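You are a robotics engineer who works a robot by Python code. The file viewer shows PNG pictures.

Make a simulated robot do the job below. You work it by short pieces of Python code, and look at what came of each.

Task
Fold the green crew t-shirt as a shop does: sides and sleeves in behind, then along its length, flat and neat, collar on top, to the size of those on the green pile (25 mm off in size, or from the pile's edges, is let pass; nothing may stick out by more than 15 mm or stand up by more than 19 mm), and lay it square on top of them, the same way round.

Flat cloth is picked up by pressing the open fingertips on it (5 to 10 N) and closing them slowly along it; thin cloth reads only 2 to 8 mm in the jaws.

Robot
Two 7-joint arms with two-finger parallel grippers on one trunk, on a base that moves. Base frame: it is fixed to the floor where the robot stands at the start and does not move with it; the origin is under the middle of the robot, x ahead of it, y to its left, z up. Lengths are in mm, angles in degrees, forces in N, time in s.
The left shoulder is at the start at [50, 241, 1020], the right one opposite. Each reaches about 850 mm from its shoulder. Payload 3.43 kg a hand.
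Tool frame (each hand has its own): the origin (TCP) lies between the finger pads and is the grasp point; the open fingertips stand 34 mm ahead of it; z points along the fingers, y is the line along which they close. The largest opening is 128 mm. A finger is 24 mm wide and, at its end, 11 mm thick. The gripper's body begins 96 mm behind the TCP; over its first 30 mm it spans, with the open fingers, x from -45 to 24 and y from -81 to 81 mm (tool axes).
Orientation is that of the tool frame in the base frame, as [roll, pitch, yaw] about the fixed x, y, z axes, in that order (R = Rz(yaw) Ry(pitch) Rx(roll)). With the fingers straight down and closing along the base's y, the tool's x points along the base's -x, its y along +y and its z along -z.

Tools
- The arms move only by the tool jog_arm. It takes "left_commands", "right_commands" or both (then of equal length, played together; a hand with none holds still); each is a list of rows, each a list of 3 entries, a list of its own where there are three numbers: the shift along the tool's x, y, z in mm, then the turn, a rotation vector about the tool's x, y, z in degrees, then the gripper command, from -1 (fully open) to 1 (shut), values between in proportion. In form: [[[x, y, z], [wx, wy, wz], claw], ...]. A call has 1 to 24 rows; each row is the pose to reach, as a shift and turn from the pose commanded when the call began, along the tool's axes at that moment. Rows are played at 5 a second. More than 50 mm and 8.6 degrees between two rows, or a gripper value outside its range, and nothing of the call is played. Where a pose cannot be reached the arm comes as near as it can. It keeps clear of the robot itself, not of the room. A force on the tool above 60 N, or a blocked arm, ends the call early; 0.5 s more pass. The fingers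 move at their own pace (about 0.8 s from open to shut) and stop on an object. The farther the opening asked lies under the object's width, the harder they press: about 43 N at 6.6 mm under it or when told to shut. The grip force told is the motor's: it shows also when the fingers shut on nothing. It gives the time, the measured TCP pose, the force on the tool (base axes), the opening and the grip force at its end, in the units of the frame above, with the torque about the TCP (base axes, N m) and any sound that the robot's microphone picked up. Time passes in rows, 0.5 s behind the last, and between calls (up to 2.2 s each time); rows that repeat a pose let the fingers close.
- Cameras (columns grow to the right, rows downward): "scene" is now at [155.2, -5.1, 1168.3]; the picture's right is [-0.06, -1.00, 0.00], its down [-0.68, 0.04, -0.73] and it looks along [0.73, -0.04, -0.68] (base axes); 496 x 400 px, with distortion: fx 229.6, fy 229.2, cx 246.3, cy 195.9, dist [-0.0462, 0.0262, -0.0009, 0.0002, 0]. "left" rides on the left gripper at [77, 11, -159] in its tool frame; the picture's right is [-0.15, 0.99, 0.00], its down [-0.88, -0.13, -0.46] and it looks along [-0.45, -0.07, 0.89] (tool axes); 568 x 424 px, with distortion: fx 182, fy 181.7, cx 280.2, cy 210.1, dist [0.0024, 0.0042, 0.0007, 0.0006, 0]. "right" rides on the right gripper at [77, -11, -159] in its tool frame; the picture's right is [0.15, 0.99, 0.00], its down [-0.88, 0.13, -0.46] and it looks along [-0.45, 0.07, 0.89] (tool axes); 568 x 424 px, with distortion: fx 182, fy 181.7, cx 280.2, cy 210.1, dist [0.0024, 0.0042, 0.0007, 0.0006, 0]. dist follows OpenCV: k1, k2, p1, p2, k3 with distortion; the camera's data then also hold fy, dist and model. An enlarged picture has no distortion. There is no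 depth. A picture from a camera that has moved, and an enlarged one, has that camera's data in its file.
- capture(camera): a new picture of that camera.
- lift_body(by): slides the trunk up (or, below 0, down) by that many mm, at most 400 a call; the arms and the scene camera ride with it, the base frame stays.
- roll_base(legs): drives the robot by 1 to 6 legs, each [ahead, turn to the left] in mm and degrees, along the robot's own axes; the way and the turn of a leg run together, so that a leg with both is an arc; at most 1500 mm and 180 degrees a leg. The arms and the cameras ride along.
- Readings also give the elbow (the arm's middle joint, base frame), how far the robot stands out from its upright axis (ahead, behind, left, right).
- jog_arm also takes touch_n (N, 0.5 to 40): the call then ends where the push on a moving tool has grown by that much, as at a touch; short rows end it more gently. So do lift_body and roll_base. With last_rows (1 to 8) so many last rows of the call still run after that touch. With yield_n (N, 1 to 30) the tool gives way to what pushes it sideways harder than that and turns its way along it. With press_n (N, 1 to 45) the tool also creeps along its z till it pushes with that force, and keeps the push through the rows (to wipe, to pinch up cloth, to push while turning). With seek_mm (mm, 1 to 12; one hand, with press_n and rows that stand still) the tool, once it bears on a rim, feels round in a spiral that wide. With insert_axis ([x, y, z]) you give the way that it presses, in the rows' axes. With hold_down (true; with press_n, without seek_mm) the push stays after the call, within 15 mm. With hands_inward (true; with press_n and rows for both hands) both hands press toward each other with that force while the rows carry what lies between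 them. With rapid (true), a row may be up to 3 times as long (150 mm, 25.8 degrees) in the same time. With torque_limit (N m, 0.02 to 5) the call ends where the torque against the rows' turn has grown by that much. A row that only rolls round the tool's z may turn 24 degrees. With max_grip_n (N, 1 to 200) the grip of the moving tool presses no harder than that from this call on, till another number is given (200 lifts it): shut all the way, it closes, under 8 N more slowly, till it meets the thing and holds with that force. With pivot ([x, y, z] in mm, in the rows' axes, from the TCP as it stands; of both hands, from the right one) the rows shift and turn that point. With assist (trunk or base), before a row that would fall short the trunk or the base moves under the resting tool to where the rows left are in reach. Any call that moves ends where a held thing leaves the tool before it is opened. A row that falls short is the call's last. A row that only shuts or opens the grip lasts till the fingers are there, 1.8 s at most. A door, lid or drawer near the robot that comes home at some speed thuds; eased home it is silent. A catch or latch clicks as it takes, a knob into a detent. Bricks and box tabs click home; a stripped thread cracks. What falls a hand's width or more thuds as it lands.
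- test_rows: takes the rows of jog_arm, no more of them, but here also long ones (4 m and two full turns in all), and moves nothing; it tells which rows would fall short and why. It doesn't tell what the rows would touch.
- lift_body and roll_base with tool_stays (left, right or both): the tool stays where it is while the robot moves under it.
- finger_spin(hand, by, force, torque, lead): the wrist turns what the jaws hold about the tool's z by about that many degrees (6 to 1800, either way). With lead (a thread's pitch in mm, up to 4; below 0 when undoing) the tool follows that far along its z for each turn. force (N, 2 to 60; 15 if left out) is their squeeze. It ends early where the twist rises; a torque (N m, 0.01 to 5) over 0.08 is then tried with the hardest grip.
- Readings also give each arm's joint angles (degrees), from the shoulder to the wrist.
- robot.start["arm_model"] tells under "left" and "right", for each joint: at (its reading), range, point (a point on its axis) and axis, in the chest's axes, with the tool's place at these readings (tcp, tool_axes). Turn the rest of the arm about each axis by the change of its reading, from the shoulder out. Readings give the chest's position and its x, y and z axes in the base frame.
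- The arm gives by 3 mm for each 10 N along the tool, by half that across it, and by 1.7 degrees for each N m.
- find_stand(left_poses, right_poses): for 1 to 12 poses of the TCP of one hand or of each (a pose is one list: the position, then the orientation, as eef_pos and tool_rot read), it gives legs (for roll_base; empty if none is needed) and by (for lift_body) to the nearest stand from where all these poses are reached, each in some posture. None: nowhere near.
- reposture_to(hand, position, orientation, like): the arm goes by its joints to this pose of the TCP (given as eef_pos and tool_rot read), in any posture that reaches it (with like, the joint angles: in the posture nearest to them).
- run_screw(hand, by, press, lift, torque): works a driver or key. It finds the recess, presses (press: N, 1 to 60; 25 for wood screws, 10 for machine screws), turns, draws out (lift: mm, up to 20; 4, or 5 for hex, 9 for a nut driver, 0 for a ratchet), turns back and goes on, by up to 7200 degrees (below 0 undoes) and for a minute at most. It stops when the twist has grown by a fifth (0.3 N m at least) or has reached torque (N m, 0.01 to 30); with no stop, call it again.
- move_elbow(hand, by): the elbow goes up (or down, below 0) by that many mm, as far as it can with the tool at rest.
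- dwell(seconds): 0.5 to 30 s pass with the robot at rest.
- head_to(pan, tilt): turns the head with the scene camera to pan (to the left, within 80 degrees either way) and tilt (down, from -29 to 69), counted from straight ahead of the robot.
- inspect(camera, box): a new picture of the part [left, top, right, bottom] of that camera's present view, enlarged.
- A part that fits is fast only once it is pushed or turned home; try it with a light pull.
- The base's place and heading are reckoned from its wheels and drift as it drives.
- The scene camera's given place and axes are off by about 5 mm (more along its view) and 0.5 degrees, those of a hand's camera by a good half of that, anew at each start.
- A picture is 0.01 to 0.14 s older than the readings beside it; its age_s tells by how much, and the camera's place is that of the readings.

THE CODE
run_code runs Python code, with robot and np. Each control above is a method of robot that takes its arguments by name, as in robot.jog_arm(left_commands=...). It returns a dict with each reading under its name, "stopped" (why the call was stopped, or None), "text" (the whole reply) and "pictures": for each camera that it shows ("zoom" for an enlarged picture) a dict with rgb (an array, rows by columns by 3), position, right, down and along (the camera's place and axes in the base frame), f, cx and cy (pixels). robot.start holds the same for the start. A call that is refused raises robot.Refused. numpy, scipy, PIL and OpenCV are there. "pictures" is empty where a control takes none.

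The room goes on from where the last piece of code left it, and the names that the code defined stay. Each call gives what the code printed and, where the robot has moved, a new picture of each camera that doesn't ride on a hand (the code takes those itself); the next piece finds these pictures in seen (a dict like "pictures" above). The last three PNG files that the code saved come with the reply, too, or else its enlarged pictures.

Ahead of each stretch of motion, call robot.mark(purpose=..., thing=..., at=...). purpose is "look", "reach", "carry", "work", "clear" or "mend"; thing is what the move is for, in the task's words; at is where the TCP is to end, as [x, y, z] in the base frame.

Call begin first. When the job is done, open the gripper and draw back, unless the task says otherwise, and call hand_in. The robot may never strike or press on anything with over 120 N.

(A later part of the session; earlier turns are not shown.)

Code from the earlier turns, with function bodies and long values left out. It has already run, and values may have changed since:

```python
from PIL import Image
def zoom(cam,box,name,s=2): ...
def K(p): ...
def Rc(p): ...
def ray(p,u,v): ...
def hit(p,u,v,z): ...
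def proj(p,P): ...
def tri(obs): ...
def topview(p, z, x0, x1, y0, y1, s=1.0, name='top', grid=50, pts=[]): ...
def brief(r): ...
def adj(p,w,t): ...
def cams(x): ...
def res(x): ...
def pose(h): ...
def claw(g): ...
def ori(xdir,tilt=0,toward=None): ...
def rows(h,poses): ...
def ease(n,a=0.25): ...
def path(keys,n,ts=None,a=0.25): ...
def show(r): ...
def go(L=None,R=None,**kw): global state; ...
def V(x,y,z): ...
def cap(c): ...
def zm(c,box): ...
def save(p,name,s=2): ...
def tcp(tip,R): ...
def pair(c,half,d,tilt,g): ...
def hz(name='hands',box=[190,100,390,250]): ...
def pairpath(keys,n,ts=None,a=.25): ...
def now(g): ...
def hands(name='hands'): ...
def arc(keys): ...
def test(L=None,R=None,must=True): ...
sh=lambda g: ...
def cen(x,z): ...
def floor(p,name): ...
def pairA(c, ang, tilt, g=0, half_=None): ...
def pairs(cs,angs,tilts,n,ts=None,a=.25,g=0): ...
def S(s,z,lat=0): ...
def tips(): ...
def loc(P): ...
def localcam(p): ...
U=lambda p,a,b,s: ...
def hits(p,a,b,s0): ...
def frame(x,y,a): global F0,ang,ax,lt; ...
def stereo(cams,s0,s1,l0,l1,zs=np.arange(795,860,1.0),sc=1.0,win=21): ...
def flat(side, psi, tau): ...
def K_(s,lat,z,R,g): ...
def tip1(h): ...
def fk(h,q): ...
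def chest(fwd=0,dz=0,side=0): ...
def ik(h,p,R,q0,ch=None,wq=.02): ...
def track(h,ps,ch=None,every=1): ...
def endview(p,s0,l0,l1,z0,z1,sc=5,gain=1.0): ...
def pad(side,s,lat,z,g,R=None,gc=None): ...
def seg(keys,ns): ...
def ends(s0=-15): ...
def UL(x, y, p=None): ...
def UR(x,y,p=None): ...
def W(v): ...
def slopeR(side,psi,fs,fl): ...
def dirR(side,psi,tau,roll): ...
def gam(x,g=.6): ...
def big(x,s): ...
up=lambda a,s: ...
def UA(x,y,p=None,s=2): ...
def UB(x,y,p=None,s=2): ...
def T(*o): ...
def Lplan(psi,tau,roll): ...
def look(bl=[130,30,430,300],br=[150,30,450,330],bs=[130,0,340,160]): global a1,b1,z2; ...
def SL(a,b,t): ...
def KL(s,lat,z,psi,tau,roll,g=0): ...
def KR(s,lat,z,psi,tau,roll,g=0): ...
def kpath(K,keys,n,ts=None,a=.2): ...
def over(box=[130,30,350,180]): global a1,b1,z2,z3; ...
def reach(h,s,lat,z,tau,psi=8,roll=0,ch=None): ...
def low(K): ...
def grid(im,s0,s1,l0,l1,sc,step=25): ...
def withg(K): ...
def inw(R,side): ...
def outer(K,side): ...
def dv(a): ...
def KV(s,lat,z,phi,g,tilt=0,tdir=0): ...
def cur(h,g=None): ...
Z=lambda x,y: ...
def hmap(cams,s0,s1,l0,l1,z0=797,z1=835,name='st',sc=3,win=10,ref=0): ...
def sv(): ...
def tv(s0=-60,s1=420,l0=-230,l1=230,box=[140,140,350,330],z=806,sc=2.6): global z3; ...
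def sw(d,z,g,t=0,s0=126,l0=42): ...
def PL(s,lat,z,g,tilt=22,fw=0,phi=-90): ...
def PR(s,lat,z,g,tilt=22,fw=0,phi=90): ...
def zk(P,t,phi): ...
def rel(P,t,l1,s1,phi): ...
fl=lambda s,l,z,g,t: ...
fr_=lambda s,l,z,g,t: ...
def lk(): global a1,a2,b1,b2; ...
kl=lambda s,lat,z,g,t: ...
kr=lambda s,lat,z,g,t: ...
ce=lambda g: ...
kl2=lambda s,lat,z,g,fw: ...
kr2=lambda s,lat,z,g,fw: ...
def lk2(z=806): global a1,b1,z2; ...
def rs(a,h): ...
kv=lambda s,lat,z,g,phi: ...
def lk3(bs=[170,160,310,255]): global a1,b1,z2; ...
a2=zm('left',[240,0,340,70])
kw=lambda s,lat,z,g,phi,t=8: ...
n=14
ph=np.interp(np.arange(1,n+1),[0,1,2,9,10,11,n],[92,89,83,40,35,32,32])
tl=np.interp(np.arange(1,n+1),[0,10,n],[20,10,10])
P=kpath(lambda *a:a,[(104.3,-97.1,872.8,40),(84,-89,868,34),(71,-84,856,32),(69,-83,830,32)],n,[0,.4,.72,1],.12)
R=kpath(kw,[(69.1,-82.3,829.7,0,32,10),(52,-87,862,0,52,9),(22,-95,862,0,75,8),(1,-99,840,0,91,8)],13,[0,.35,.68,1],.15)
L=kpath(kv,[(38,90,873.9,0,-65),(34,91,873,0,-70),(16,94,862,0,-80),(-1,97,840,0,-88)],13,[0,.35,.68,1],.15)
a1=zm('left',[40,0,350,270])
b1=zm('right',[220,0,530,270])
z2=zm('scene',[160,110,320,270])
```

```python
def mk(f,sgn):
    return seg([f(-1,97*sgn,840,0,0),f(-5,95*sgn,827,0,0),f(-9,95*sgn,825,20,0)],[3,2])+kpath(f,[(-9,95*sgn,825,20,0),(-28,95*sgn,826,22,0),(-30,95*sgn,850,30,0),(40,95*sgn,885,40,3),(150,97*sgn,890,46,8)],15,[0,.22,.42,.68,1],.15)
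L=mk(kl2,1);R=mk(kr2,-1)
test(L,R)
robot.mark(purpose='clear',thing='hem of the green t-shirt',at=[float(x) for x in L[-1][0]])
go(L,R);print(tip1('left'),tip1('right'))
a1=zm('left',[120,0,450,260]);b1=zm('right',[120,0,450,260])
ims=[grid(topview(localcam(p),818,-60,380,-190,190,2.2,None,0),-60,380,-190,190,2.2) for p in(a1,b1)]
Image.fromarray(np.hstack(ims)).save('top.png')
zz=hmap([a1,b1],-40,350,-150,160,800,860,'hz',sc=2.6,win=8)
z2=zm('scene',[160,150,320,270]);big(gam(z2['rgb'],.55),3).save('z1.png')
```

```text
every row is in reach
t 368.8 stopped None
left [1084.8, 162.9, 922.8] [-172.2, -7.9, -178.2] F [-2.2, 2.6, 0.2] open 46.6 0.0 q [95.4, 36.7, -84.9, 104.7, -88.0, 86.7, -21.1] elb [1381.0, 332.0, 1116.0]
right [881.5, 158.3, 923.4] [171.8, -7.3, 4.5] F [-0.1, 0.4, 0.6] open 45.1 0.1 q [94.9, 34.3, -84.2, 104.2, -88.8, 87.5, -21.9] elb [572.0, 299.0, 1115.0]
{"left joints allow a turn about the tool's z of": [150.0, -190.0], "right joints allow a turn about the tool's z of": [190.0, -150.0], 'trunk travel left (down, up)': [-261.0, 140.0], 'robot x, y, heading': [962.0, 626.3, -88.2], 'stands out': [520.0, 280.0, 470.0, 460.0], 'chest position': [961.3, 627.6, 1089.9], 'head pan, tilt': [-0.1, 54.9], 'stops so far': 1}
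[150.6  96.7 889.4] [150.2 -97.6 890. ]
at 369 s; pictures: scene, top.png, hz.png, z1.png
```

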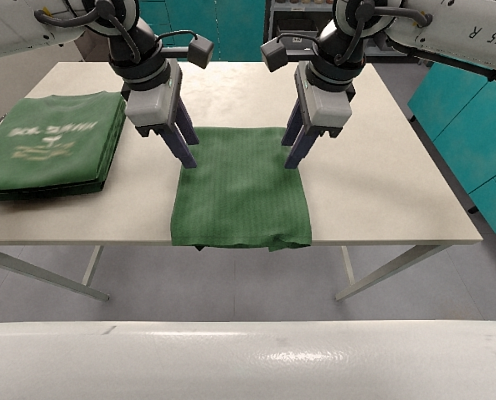

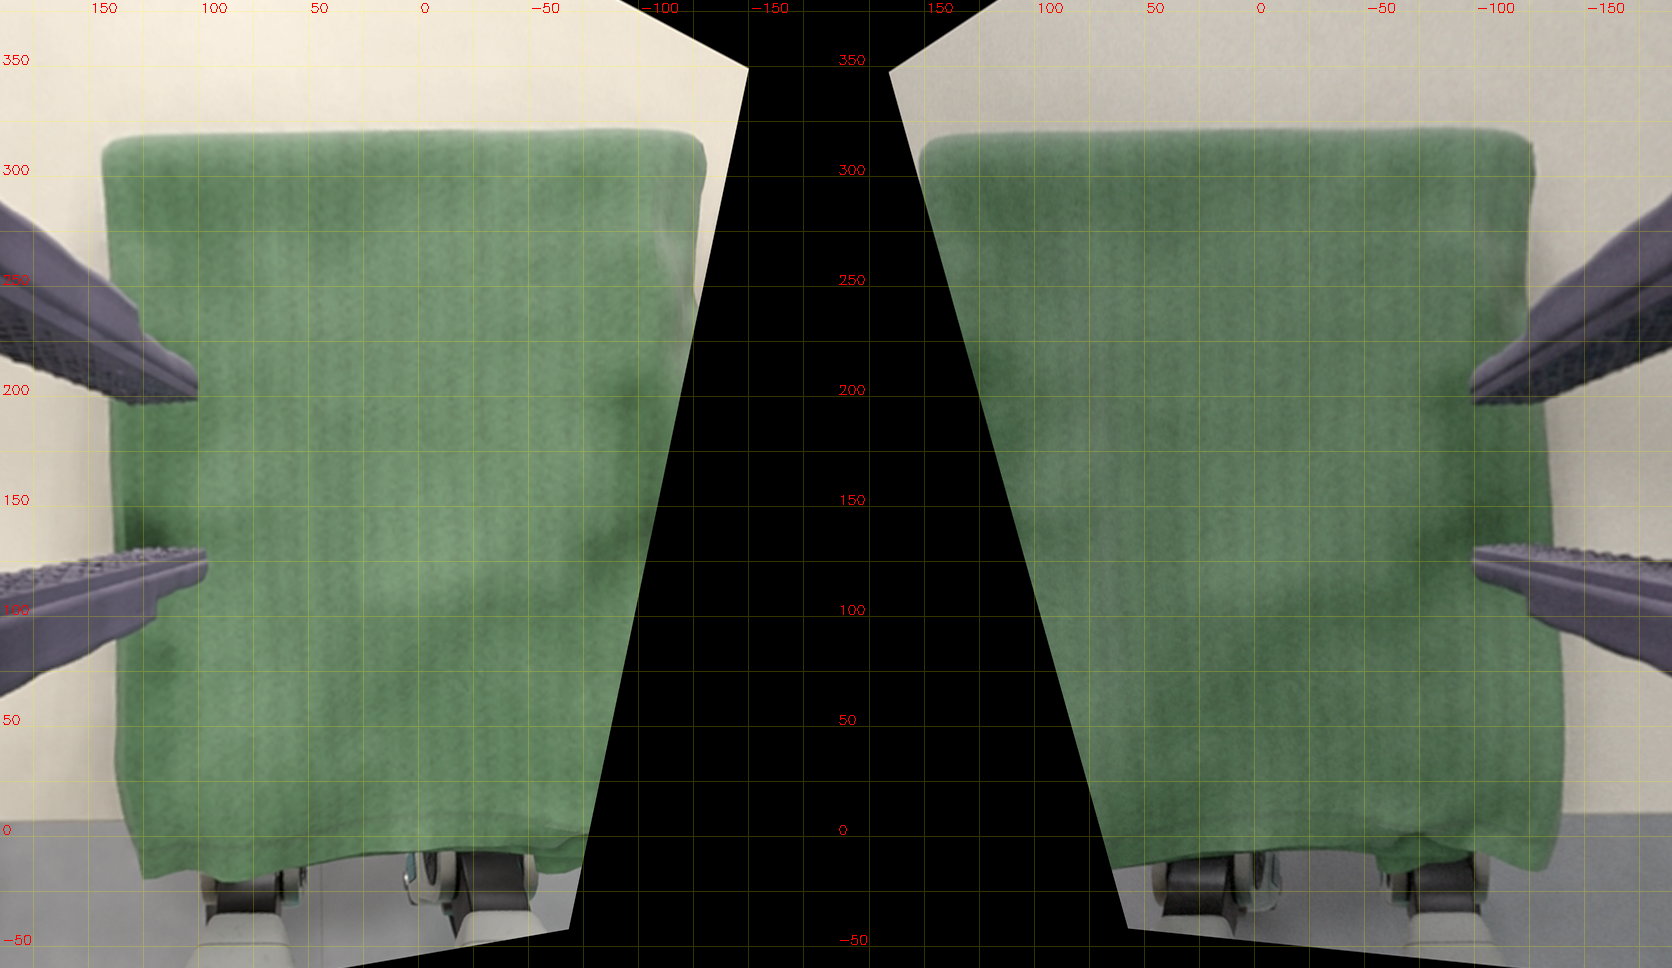

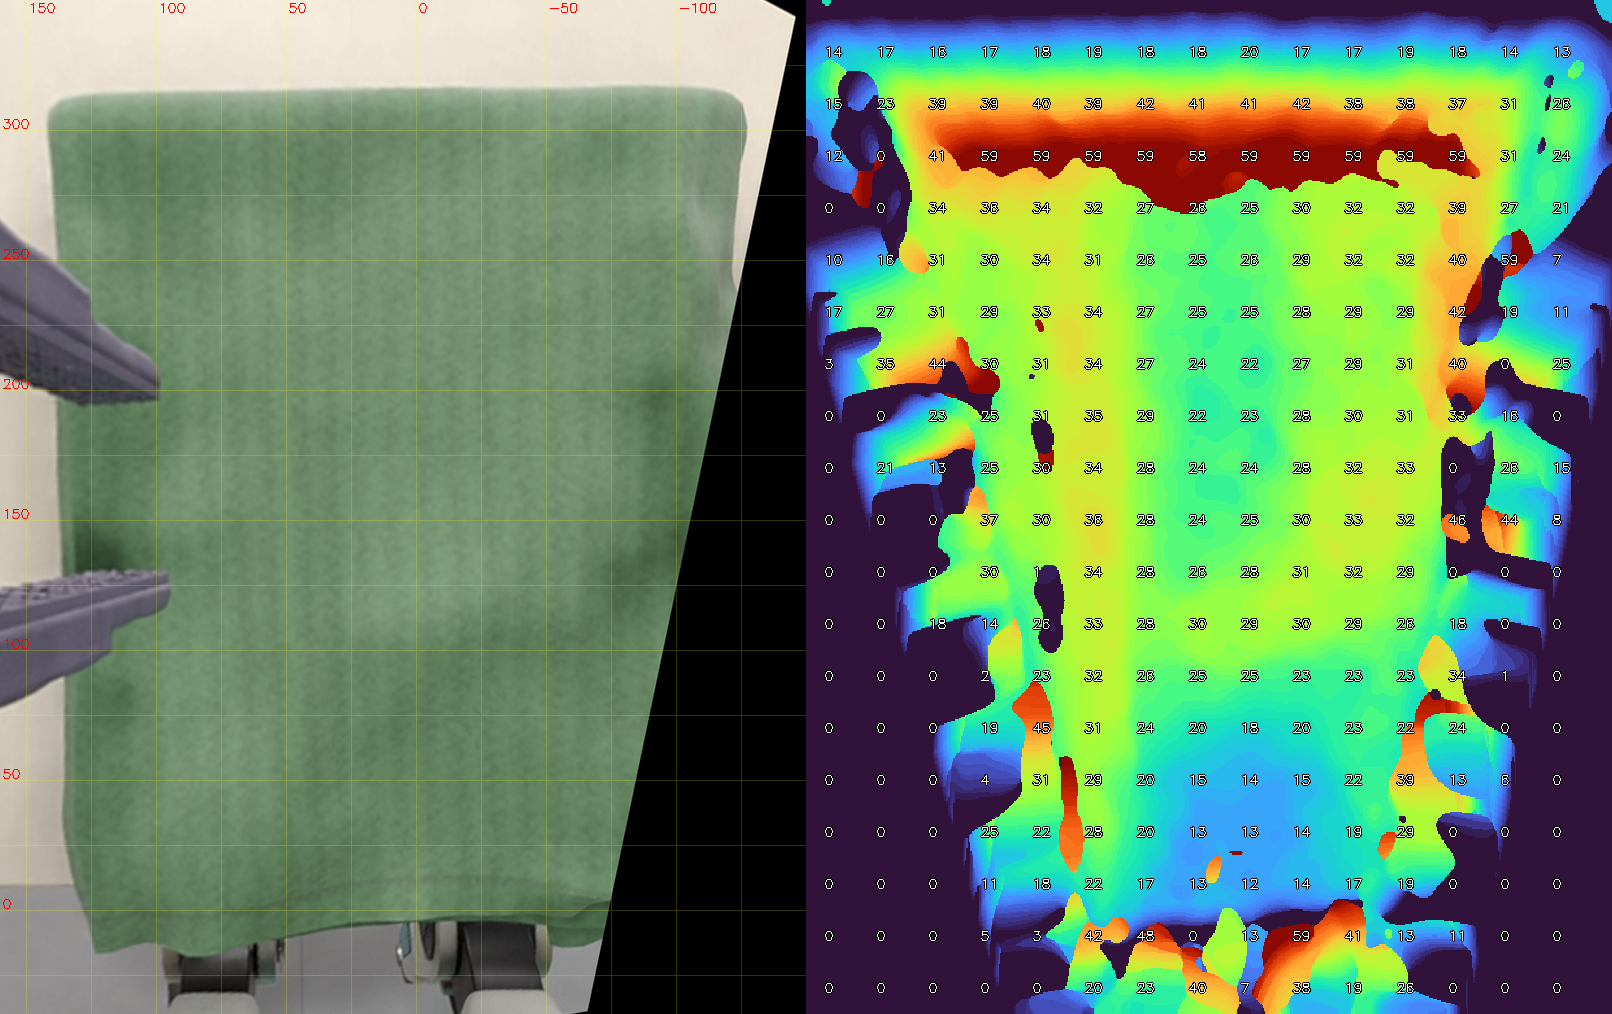

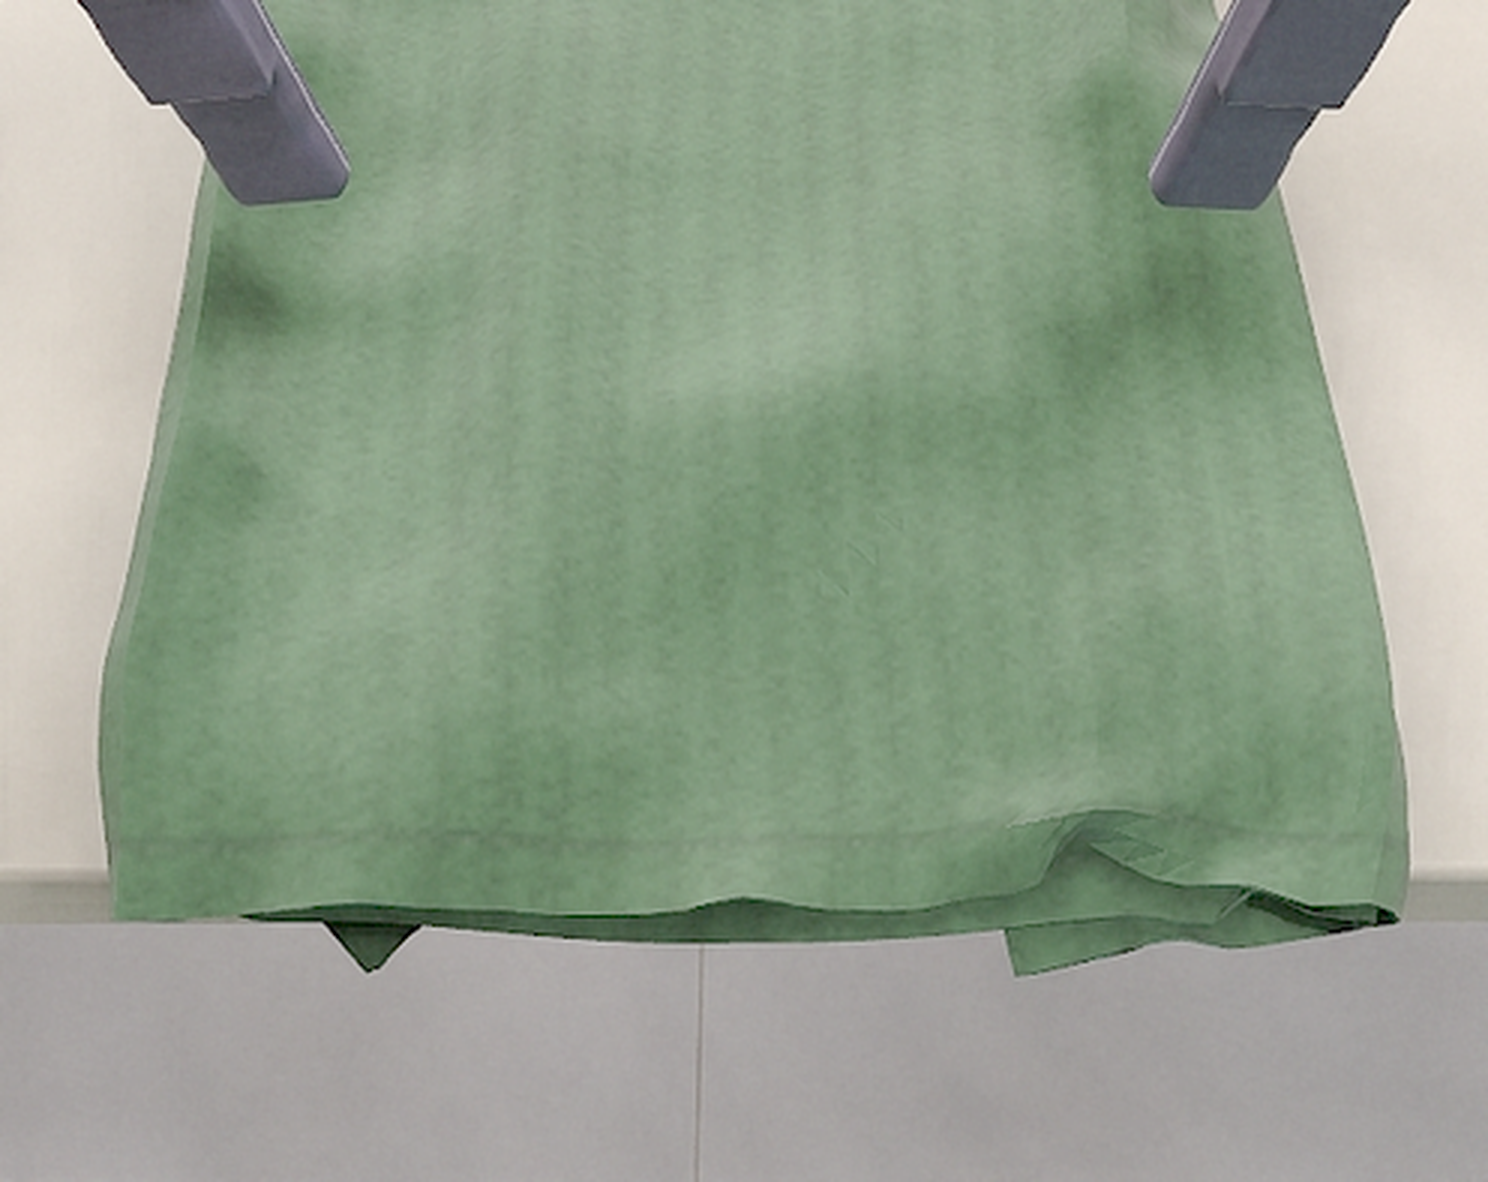

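```python
def mk(f,l0,l1,s0):
    a=kpath(f,[(150.5,l0,890,46,8),(255,(l0+l1)/2,878,42,4),(s0,l1,848,40,0),(s0+1,l1,817.5,40,0)],14,[0,.42,.72,1],.2)
    return a+[f(s0+1+(40-max(g,7))/2,l1,817.5,g,0) for g in(35,30,25,20,14,0,0)]
L=mk(kl2,96.7,102,302);R=mk(kr2,-97.6,-86,304)
test(L,R)
test([kl2(350,102,824,0,10)],[kr2(352,-86,824,0,10)],must=False)
robot.mark(purpose='reach',thing='fold of the green t-shirt',at=[float(x) for x in L[-1][0]])
go(L,R);print(tip1('left'),tip1('right'))
a1=zm('left',[200,0,400,260]);b1=zm('right',[170,0,370,260])
Image.fromarray(gam(np.hstack([rs(a1['rgb'],800),rs(b1['rgb'],800)]),.65)).resize((1700,630),Image.LANCZOS).save('a2.png')
z2=zm('scene',[150,100,330,270]);big(gam(z2['rgb'],.55),3).save('z1.png')
```

```text
every row is in reach
every row is in reach
t 373.7 stopped None
left [1095.6, -10.4, 851.7] [179.6, -8.1, -176.5] F [-0.4, 2.4, 1.4] open 4.8 5.0 q [88.6, 5.5, -86.4, 29.5, -86.2, 87.4, -64.4] elb [1224.0, 275.0, 1084.0]
right [896.2, -17.5, 852.0] [179.4, -7.9, 3.4] F [0.4, 1.8, 1.9] open 5.4 8.9 q [88.7, 0.6, -85.8, 25.2, -87.3, 87.0, -67.2] elb [748.0, 261.0, 1084.0]
{"left joints allow a turn about the tool's z of": [100.0, -230.0], "right joints allow a turn about the tool's z of": [240.0, -100.0], 'trunk travel left (down, up)': [-261.0, 140.0], 'robot x, y, heading': [962.0, 626.3, -88.2], 'stands out': [710.0, 280.0, 310.0, 290.0], 'chest position': [961.3, 627.8, 1089.9], 'head pan, tilt': [-0.1, 54.9], 'stops so far': 1}
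[319.4 103.  818. ] [321.9 -87.  818.3]
at 374 s; pictures: scene, a2.png, z1.png
```

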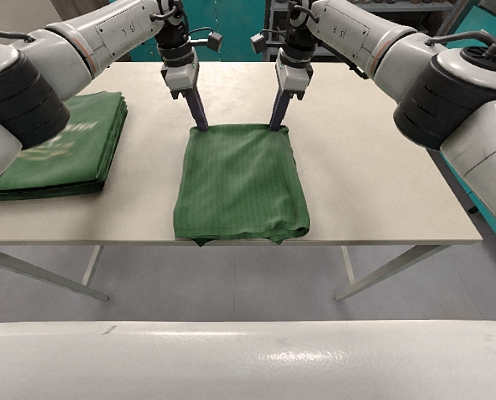

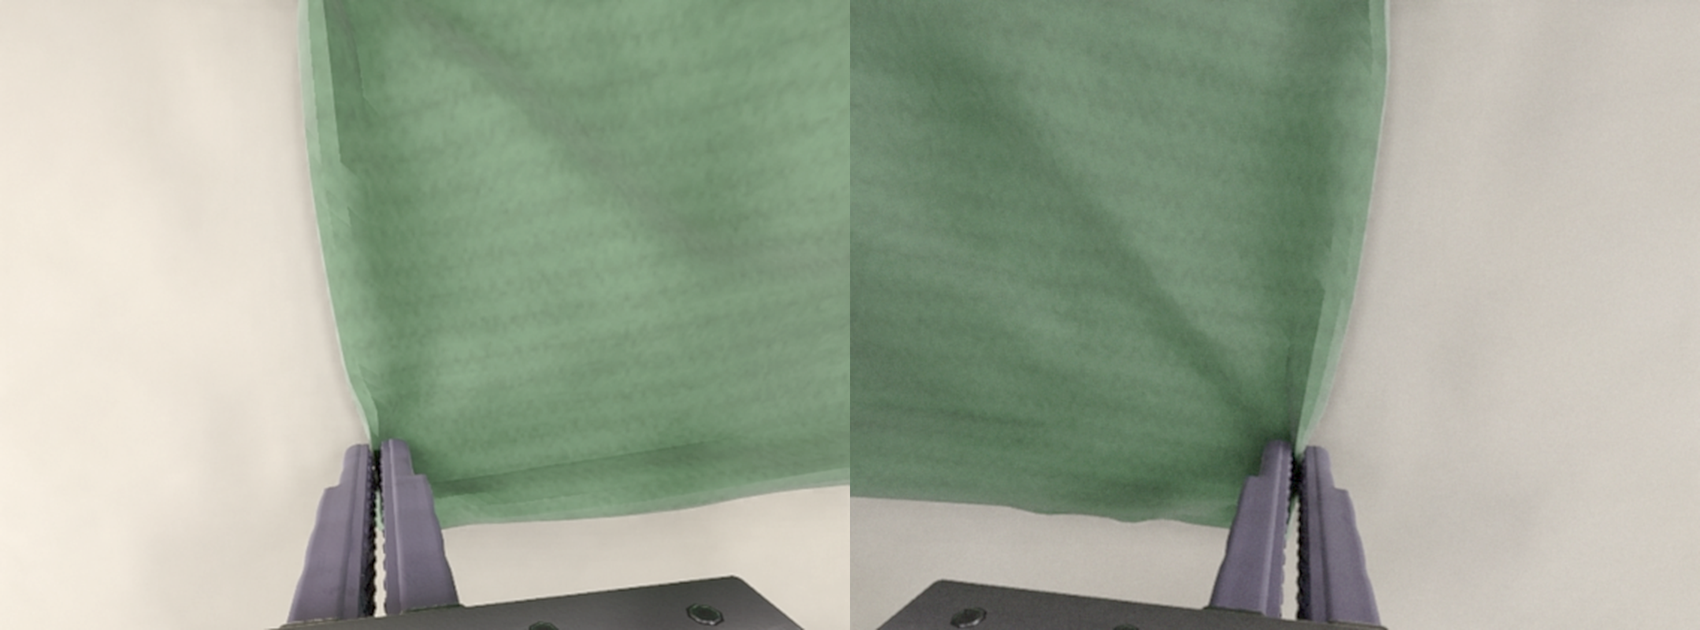

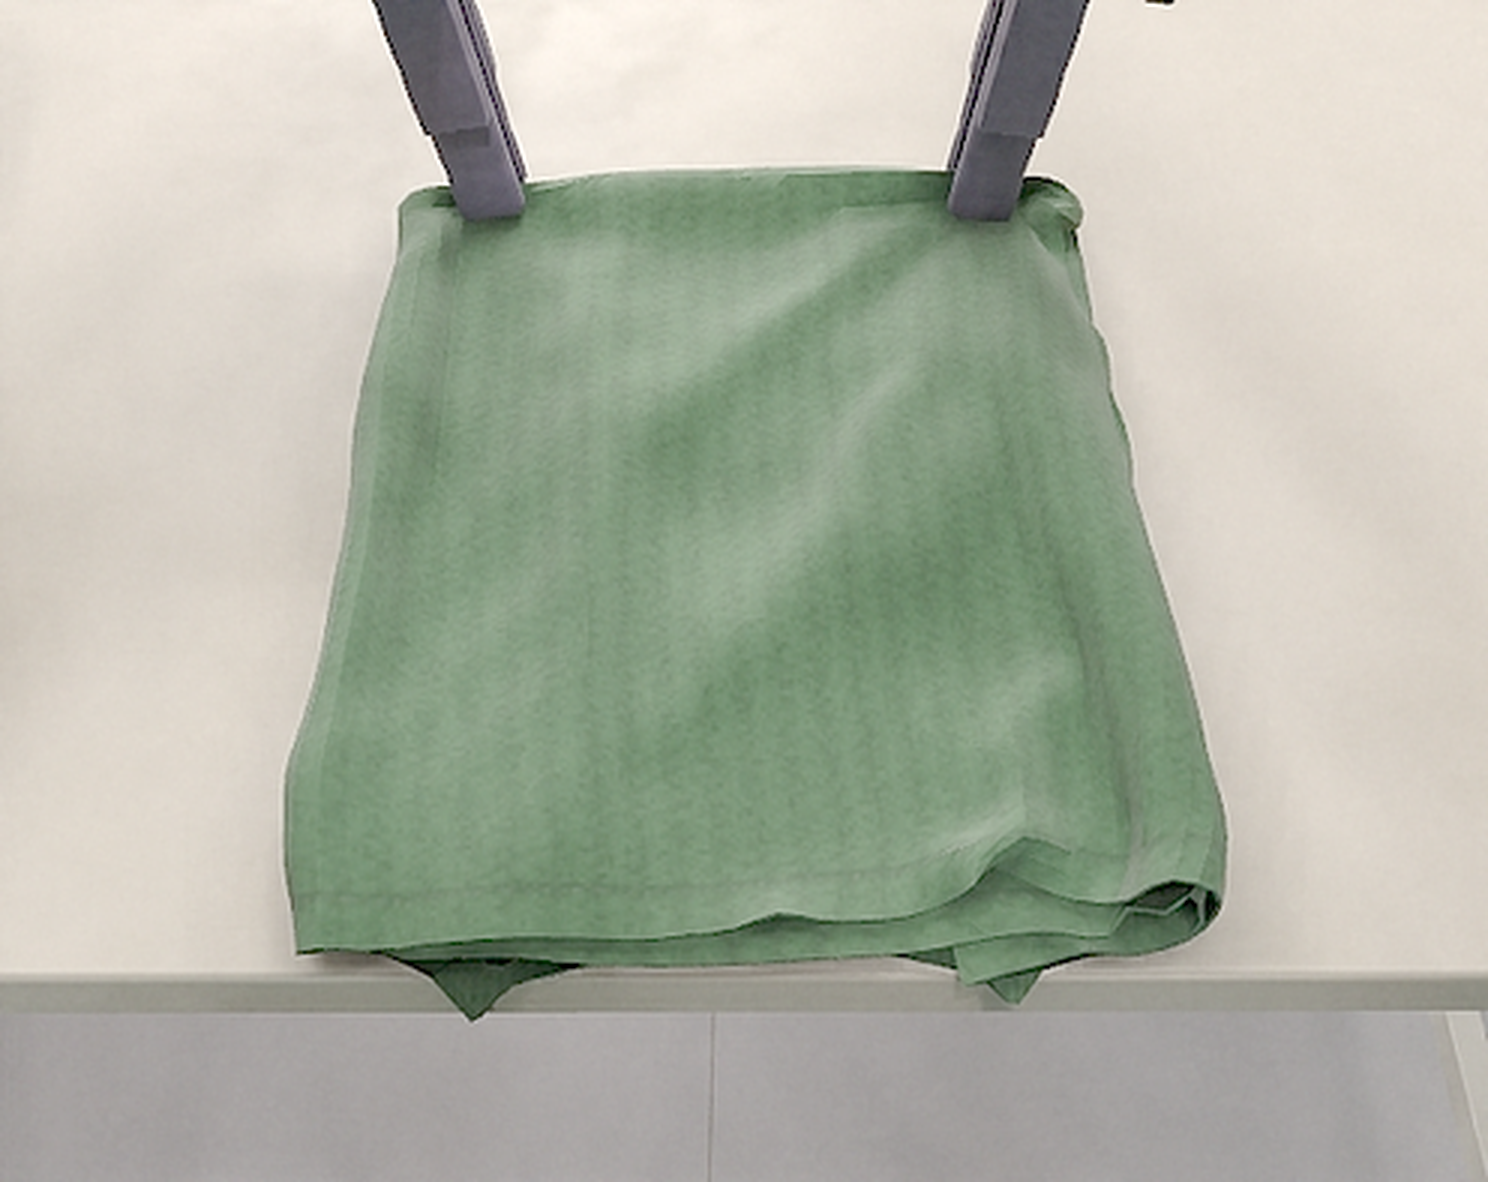

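```python
L=path([cur('left',0),kl2(339,103,823,0,8)],5);R=path([cur('right',0),kr2(342,-87,823,0,8)],5)
robot.mark(purpose='work',thing='fold of the green t-shirt',at=[float(x) for x in L[-1][0]])
go(L,R);print(tip1('left'),tip1('right'))
a1=zm('left',[200,0,520,260]);b1=zm('right',[50,0,370,260])
ims=[grid(topview(localcam(p),812,-60,380,-190,190,2.2,None,0),-60,380,-190,190,2.2) for p in(a1,b1)]
Image.fromarray(np.hstack(ims)).save('top.png')
z2=zm('scene',[150,100,330,270]);big(gam(z2['rgb'],.55),3).save('z1.png')
```

```text
t 376.0 stopped None
left [1095.6, -25.9, 856.0] [-171.9, -8.0, -177.7] F [-0.5, 1.8, 0.0] open 4.6 4.5 q [88.8, 11.8, -87.5, 43.3, -90.0, 79.6, -57.7] elb [1258.0, 279.0, 1084.0]
right [896.7, -32.6, 856.6] [171.9, -7.9, 4.4] F [-1.4, 0.7, 1.1] open 5.3 8.0 q [88.7, 7.0, -86.7, 38.6, -90.2, 80.1, -60.7] elb [714.0, 260.0, 1084.0]
{"left joints allow a turn about the tool's z of": [110.0, -230.0], "right joints allow a turn about the tool's z of": [230.0, -110.0], 'trunk travel left (down, up)': [-261.0, 140.0], 'robot x, y, heading': [962.0, 626.3, -88.2], 'stands out': [710.0, 280.0, 350.0, 320.0], 'chest position': [961.3, 627.7, 1089.9], 'head pan, tilt': [-0.1, 54.9], 'stops so far': 1}
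[339.9 102.8 822.7] [341.4 -86.7 823.3]
at 376 s; pictures: scene, top.png, z1.png
```

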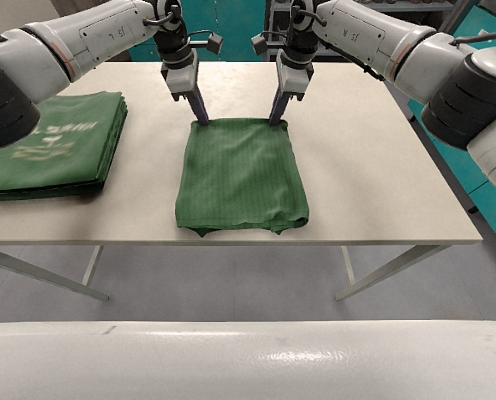

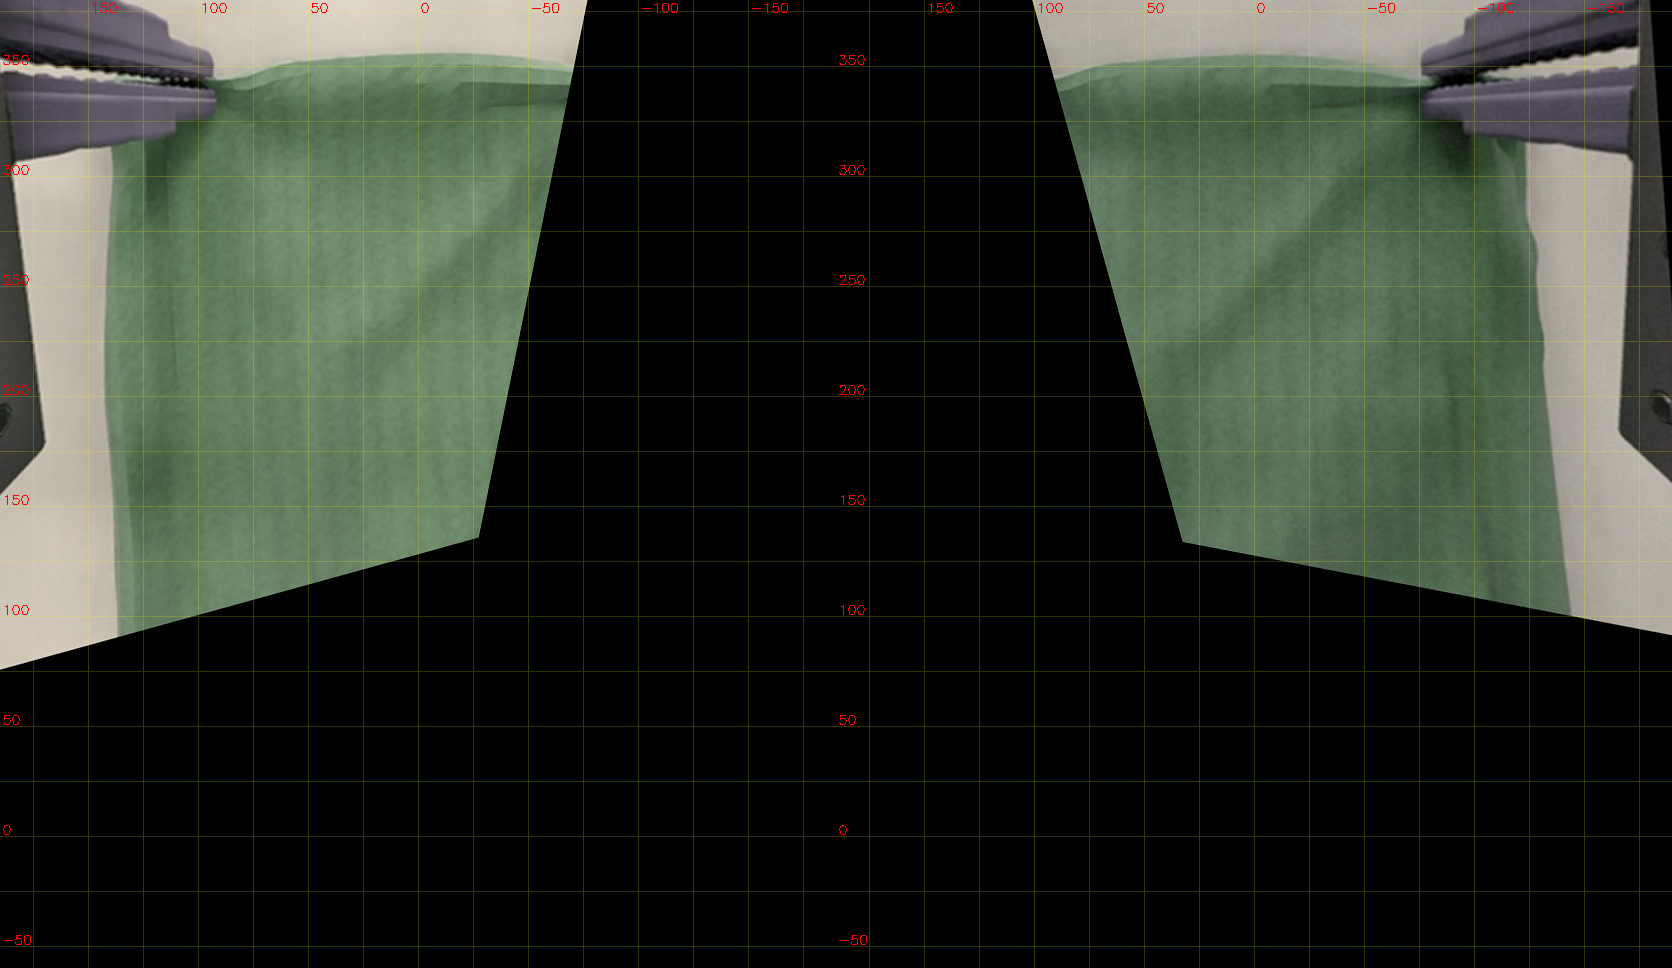

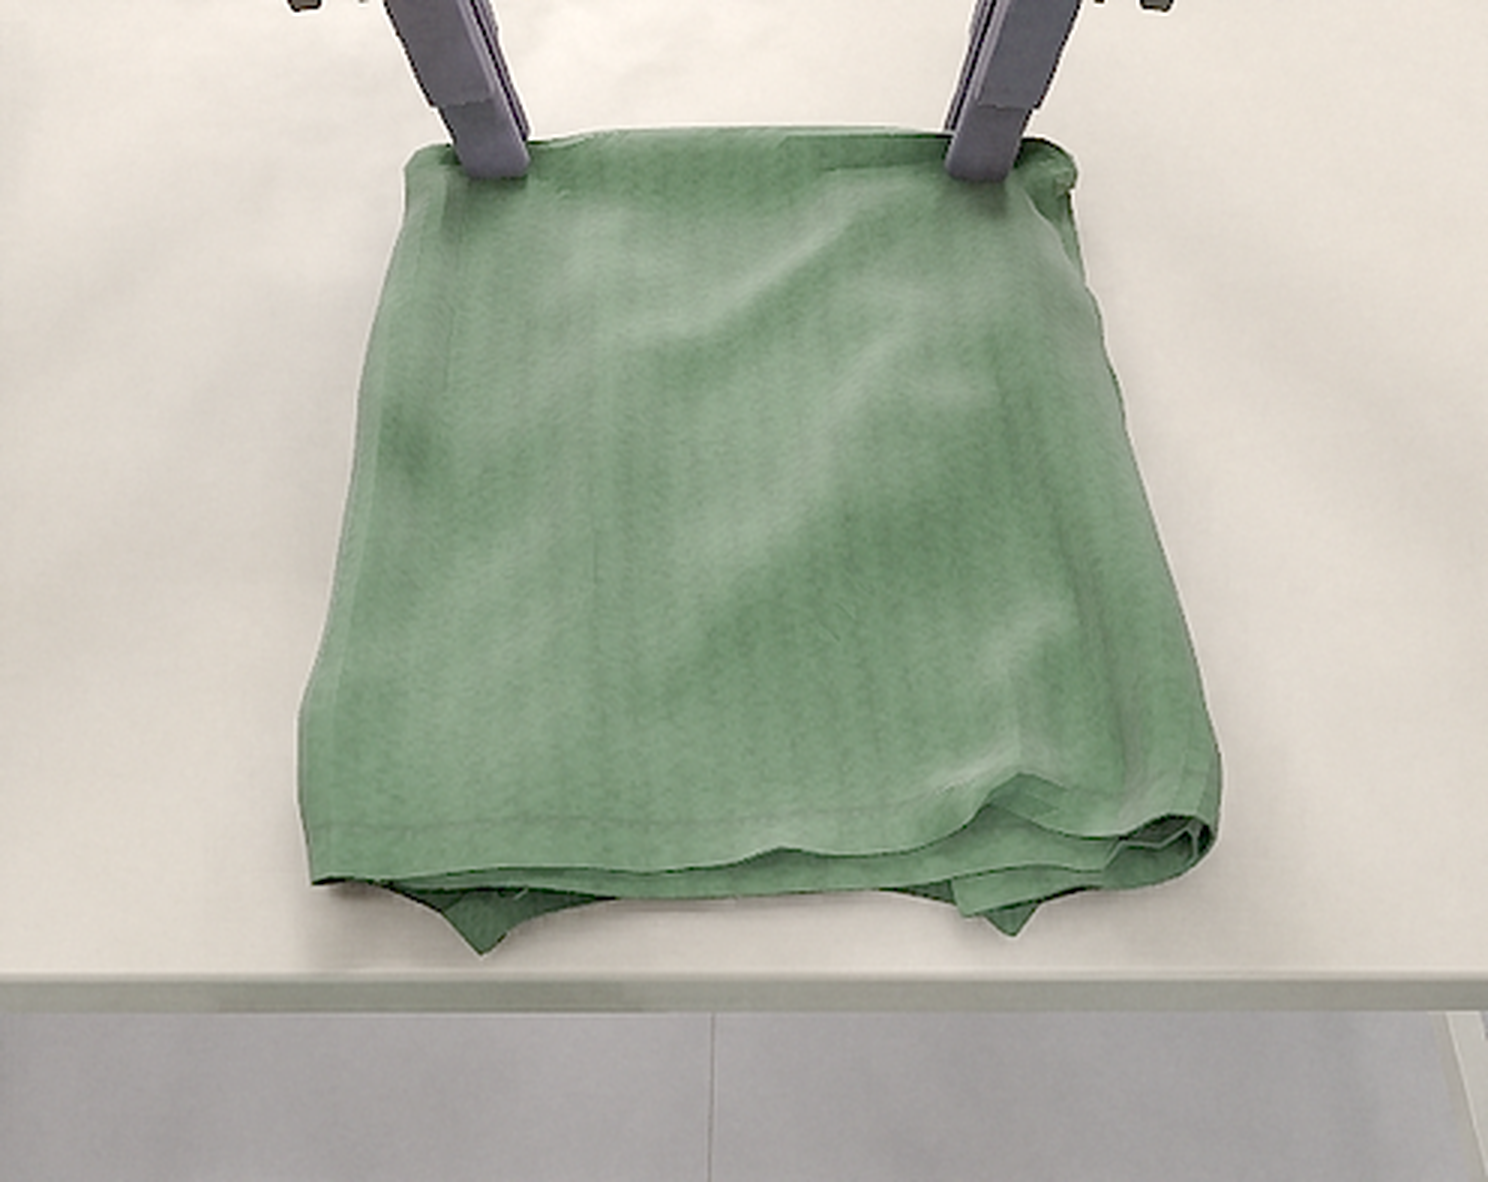

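```python
def mk(f,s0,l0,l1):
    return [f(s0+1,l0,822,22,8),f(s0+3,l0,823,30,8)]+kpath(f,[(s0+3,l0,823,30,8),(s0+2,l0,850,32,8),(s0-45,l0,872,32,6),(200,l1,868,30,2),(146,l1,842,30,0)],14,[0,.2,.42,.72,1],.15)
L=mk(kl2,339.9,102.8,96);R=mk(kr2,341.4,-86.7,-92)
test(L,R)
robot.mark(purpose='reach',thing='folded green t-shirt',at=[float(x) for x in L[-1][0]])
go(L,R);print(tip1('left'),tip1('right'))
a1=zm('left',[90,0,480,260]);b1=zm('right',[90,0,480,260])
ims=[grid(topview(localcam(p),812,-40,400,-190,190,2.2,None,0),-40,400,-190,190,2.2) for p in(a1,b1)]
Image.fromarray(np.hstack(ims)).save('top.png')
z2=zm('scene',[150,100,330,270]);big(gam(z2['rgb'],.55),3).save('z1.png')
```

```text
every row is in reach
t 380.0 stopped None
left [1083.8, 163.5, 876.0] [179.8, -8.0, -176.4] F [-0.6, 2.0, 1.0] open 29.6 0.1 q [91.5, 34.5, -88.4, 98.2, -84.9, 85.0, -24.7] elb [1372.0, 324.0, 1098.0]
right [887.0, 157.8, 874.9] [179.4, -7.9, 3.4] F [-0.1, 1.2, 0.5] open 30.3 0.0 q [90.4, 31.6, -87.2, 97.3, -86.4, 85.6, -25.9] elb [585.0, 291.0, 1093.0]
{"left joints allow a turn about the tool's z of": [140.0, -200.0], "right joints allow a turn about the tool's z of": [200.0, -140.0], 'trunk travel left (down, up)': [-261.0, 140.0], 'robot x, y, heading': [962.0, 626.3, -88.2], 'stands out': [530.0, 280.0, 460.0, 450.0], 'chest position': [961.4, 627.6, 1090.2], 'head pan, tilt': [-0.1, 54.9], 'stops so far': 1}
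[145.4  95.5 842.3] [146.4 -91.9 841.2]
at 380 s; pictures: scene, top.png, z1.png
```

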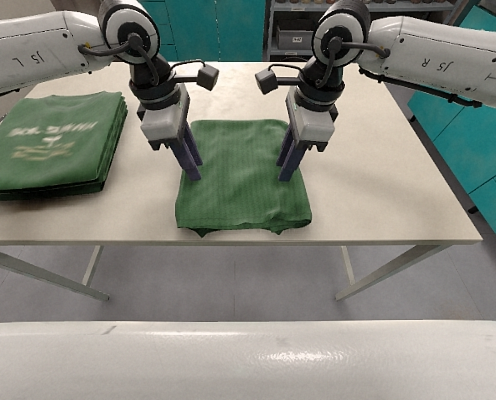

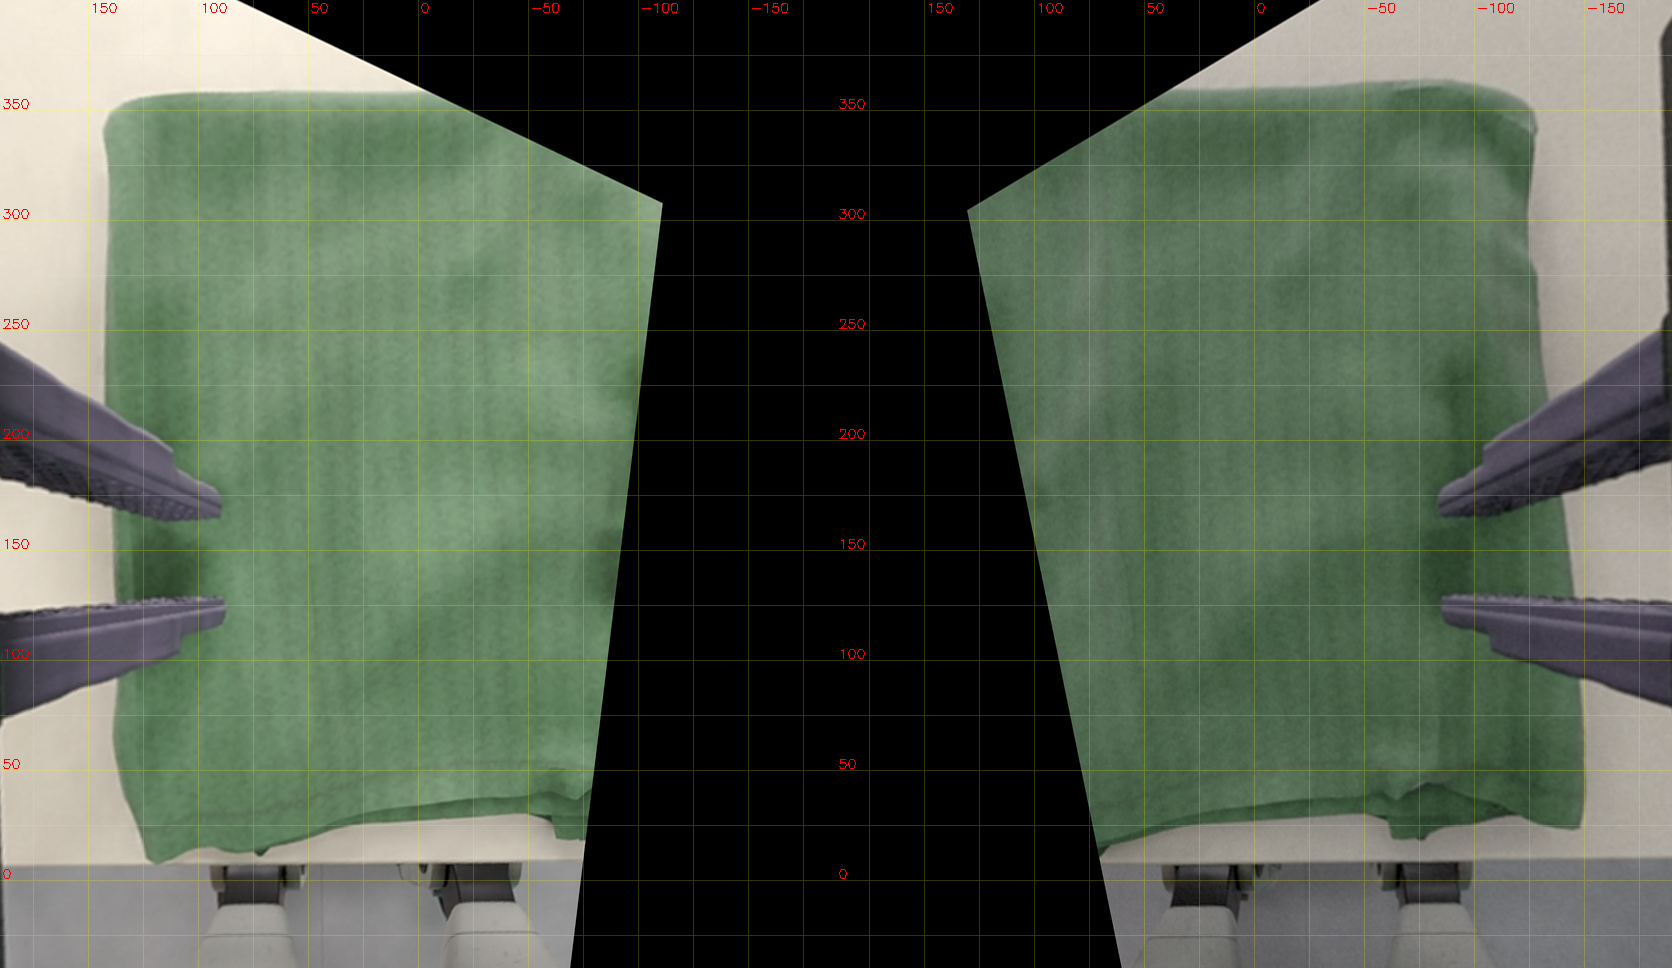

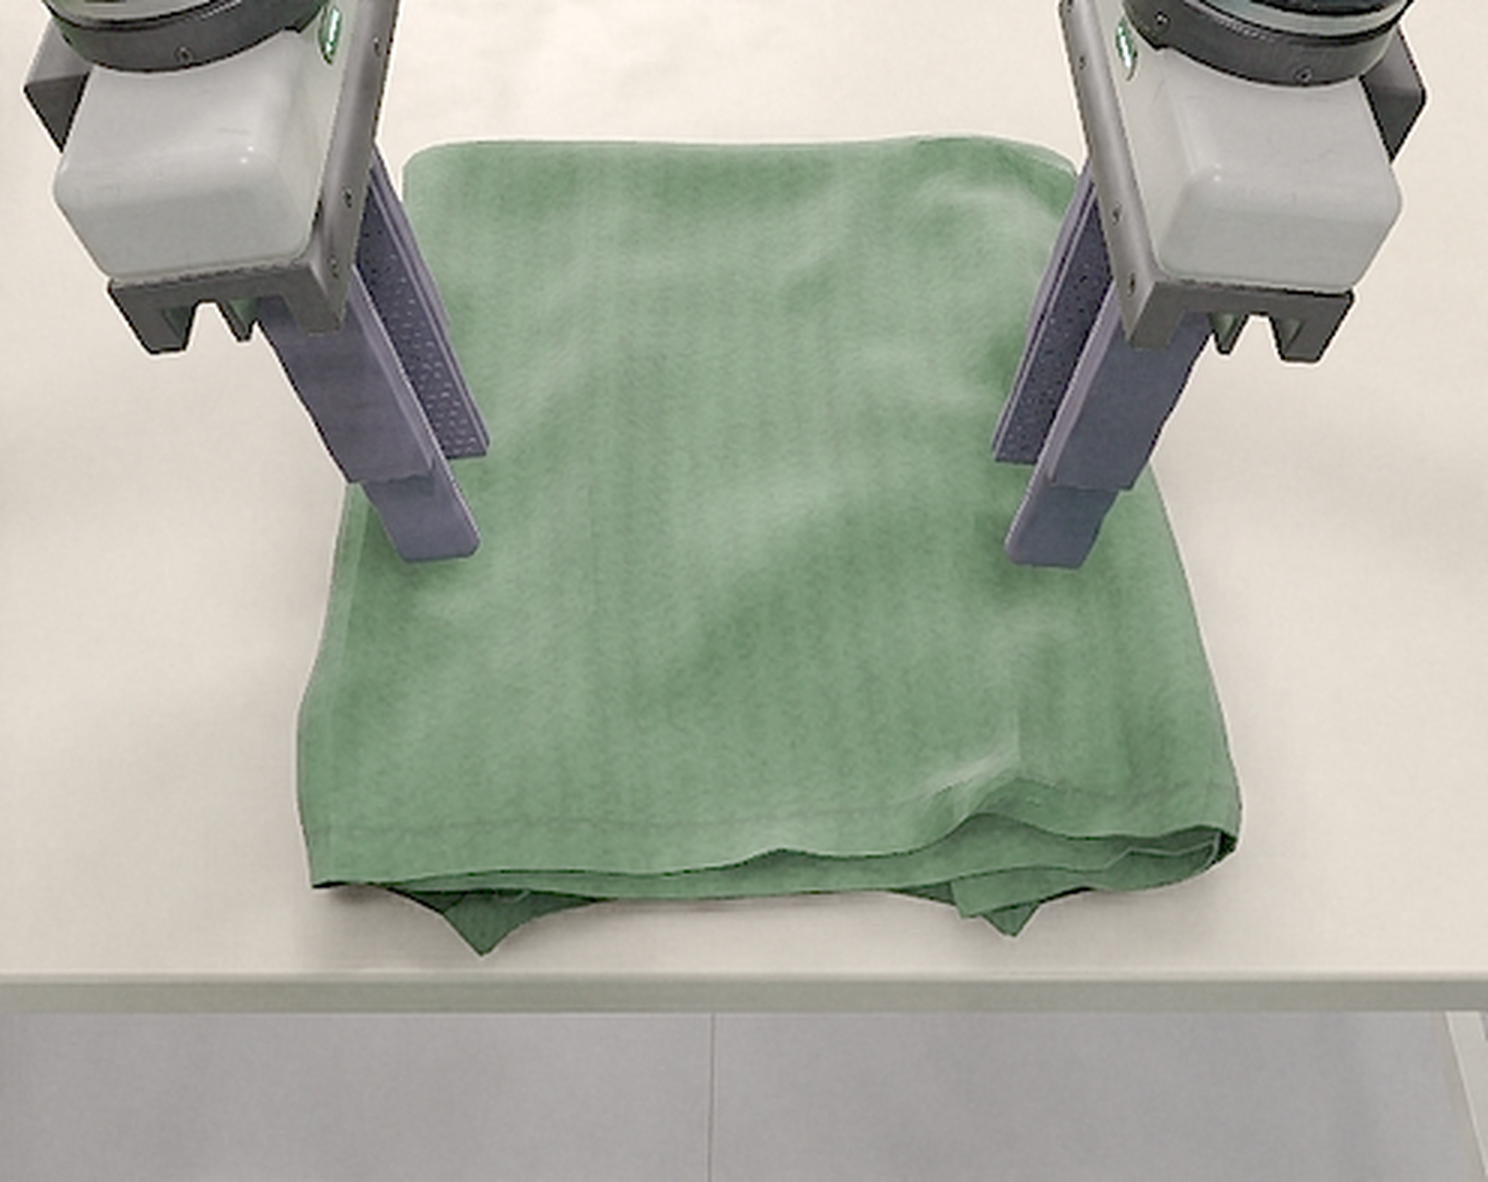

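```python
L=path([cur('left'),kl2(144,95,820,30,0)],3);R=path([cur('right'),kr2(146,-92,820,30,0)],3)
robot.mark(purpose='work',thing='folded green t-shirt',at=[float(x) for x in kl2(41,95,815,30,0)[0]])
go(L,R)
e=np.r_[np.zeros(4),ease(14,.3)]
L=[kl2(144-102*t,95,820,30,0) for t in e];R=[kr2(146-105*t,-92,820,30,0) for t in e]
dn=pose('left')[1].inv().apply([0,0,-1])
go(L,R,press_n=5.5,insert_axis=[float(x) for x in dn.round(3)]);print(tip1('left'),tip1('right'))
a1=zm('left',[60,0,480,260]);b1=zm('right',[90,0,510,260])
ims=[grid(topview(localcam(p),812,-130,300,-190,190,2.2,None,0),-130,300,-190,190,2.2) for p in(a1,b1)]
Image.fromarray(np.hstack(ims)).save('top.png')
z2=zm('scene',[140,150,340,310]);big(gam(z2['rgb'],.55),3).save('z1.png')
```

```text
t 381.1 stopped None
left [1083.2, 164.8, 853.8] [179.8, -8.0, -176.5] F [-0.6, 2.3, 1.4] open 29.6 0.2 q [89.3, 34.6, -89.6, 98.5, -87.0, 82.9, -24.6] elb [1372.0, 324.0, 1087.0]
right [887.3, 158.8, 854.1] [-179.9, -7.9, 3.4] F [-0.3, 1.1, 1.3] open 30.3 0.2 q [88.3, 31.5, -88.2, 96.9, -87.7, 84.0, -26.3] elb [586.0, 291.0, 1083.0]
{"left joints allow a turn about the tool's z of": [140.0, -200.0], "right joints allow a turn about the tool's z of": [200.0, -140.0], 'trunk travel left (down, up)': [-261.0, 140.0], 'robot x, y, heading': [962.0, 626.3, -88.2], 'stands out': [530.0, 280.0, 460.0, 440.0], 'chest position': [961.4, 627.7, 1090.2], 'head pan, tilt': [-0.1, 54.9], 'stops so far': 1}
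t 385.0 stopped None
left [1081.0, 266.5, 844.1] [179.5, -8.1, -176.9] F [-0.6, -0.7, 5.0] open 29.6 0.1 q [87.7, 41.9, -90.0, 121.8, -90.5, 81.7, -9.0] elb [1404.0, 348.0, 1080.0]
right [884.3, 261.2, 844.0] [179.2, -8.0, 3.4] F [-0.1, -2.9, 7.1] open 30.3 0.1 q [86.7, 38.1, -88.9, 121.3, -92.3, 82.5, -8.5] elb [554.0, 309.0, 1076.0]
{"left joints allow a turn about the tool's z of": [160.0, -180.0], "right joints allow a turn about the tool's z of": [180.0, -160.0], 'trunk travel left (down, up)': [-261.0, 140.0], 'robot x, y, heading': [962.0, 626.3, -88.2], 'stands out': [430.0, 280.0, 490.0, 480.0], 'chest position': [961.3, 627.9, 1090.2], 'head pan, tilt': [-0.1, 54.9], 'stops so far': 1}
[ 42.2  95.2 810.4] [ 43.1 -92.  810.3]
at 386 s; pictures: scene, top.png, z1.png
```

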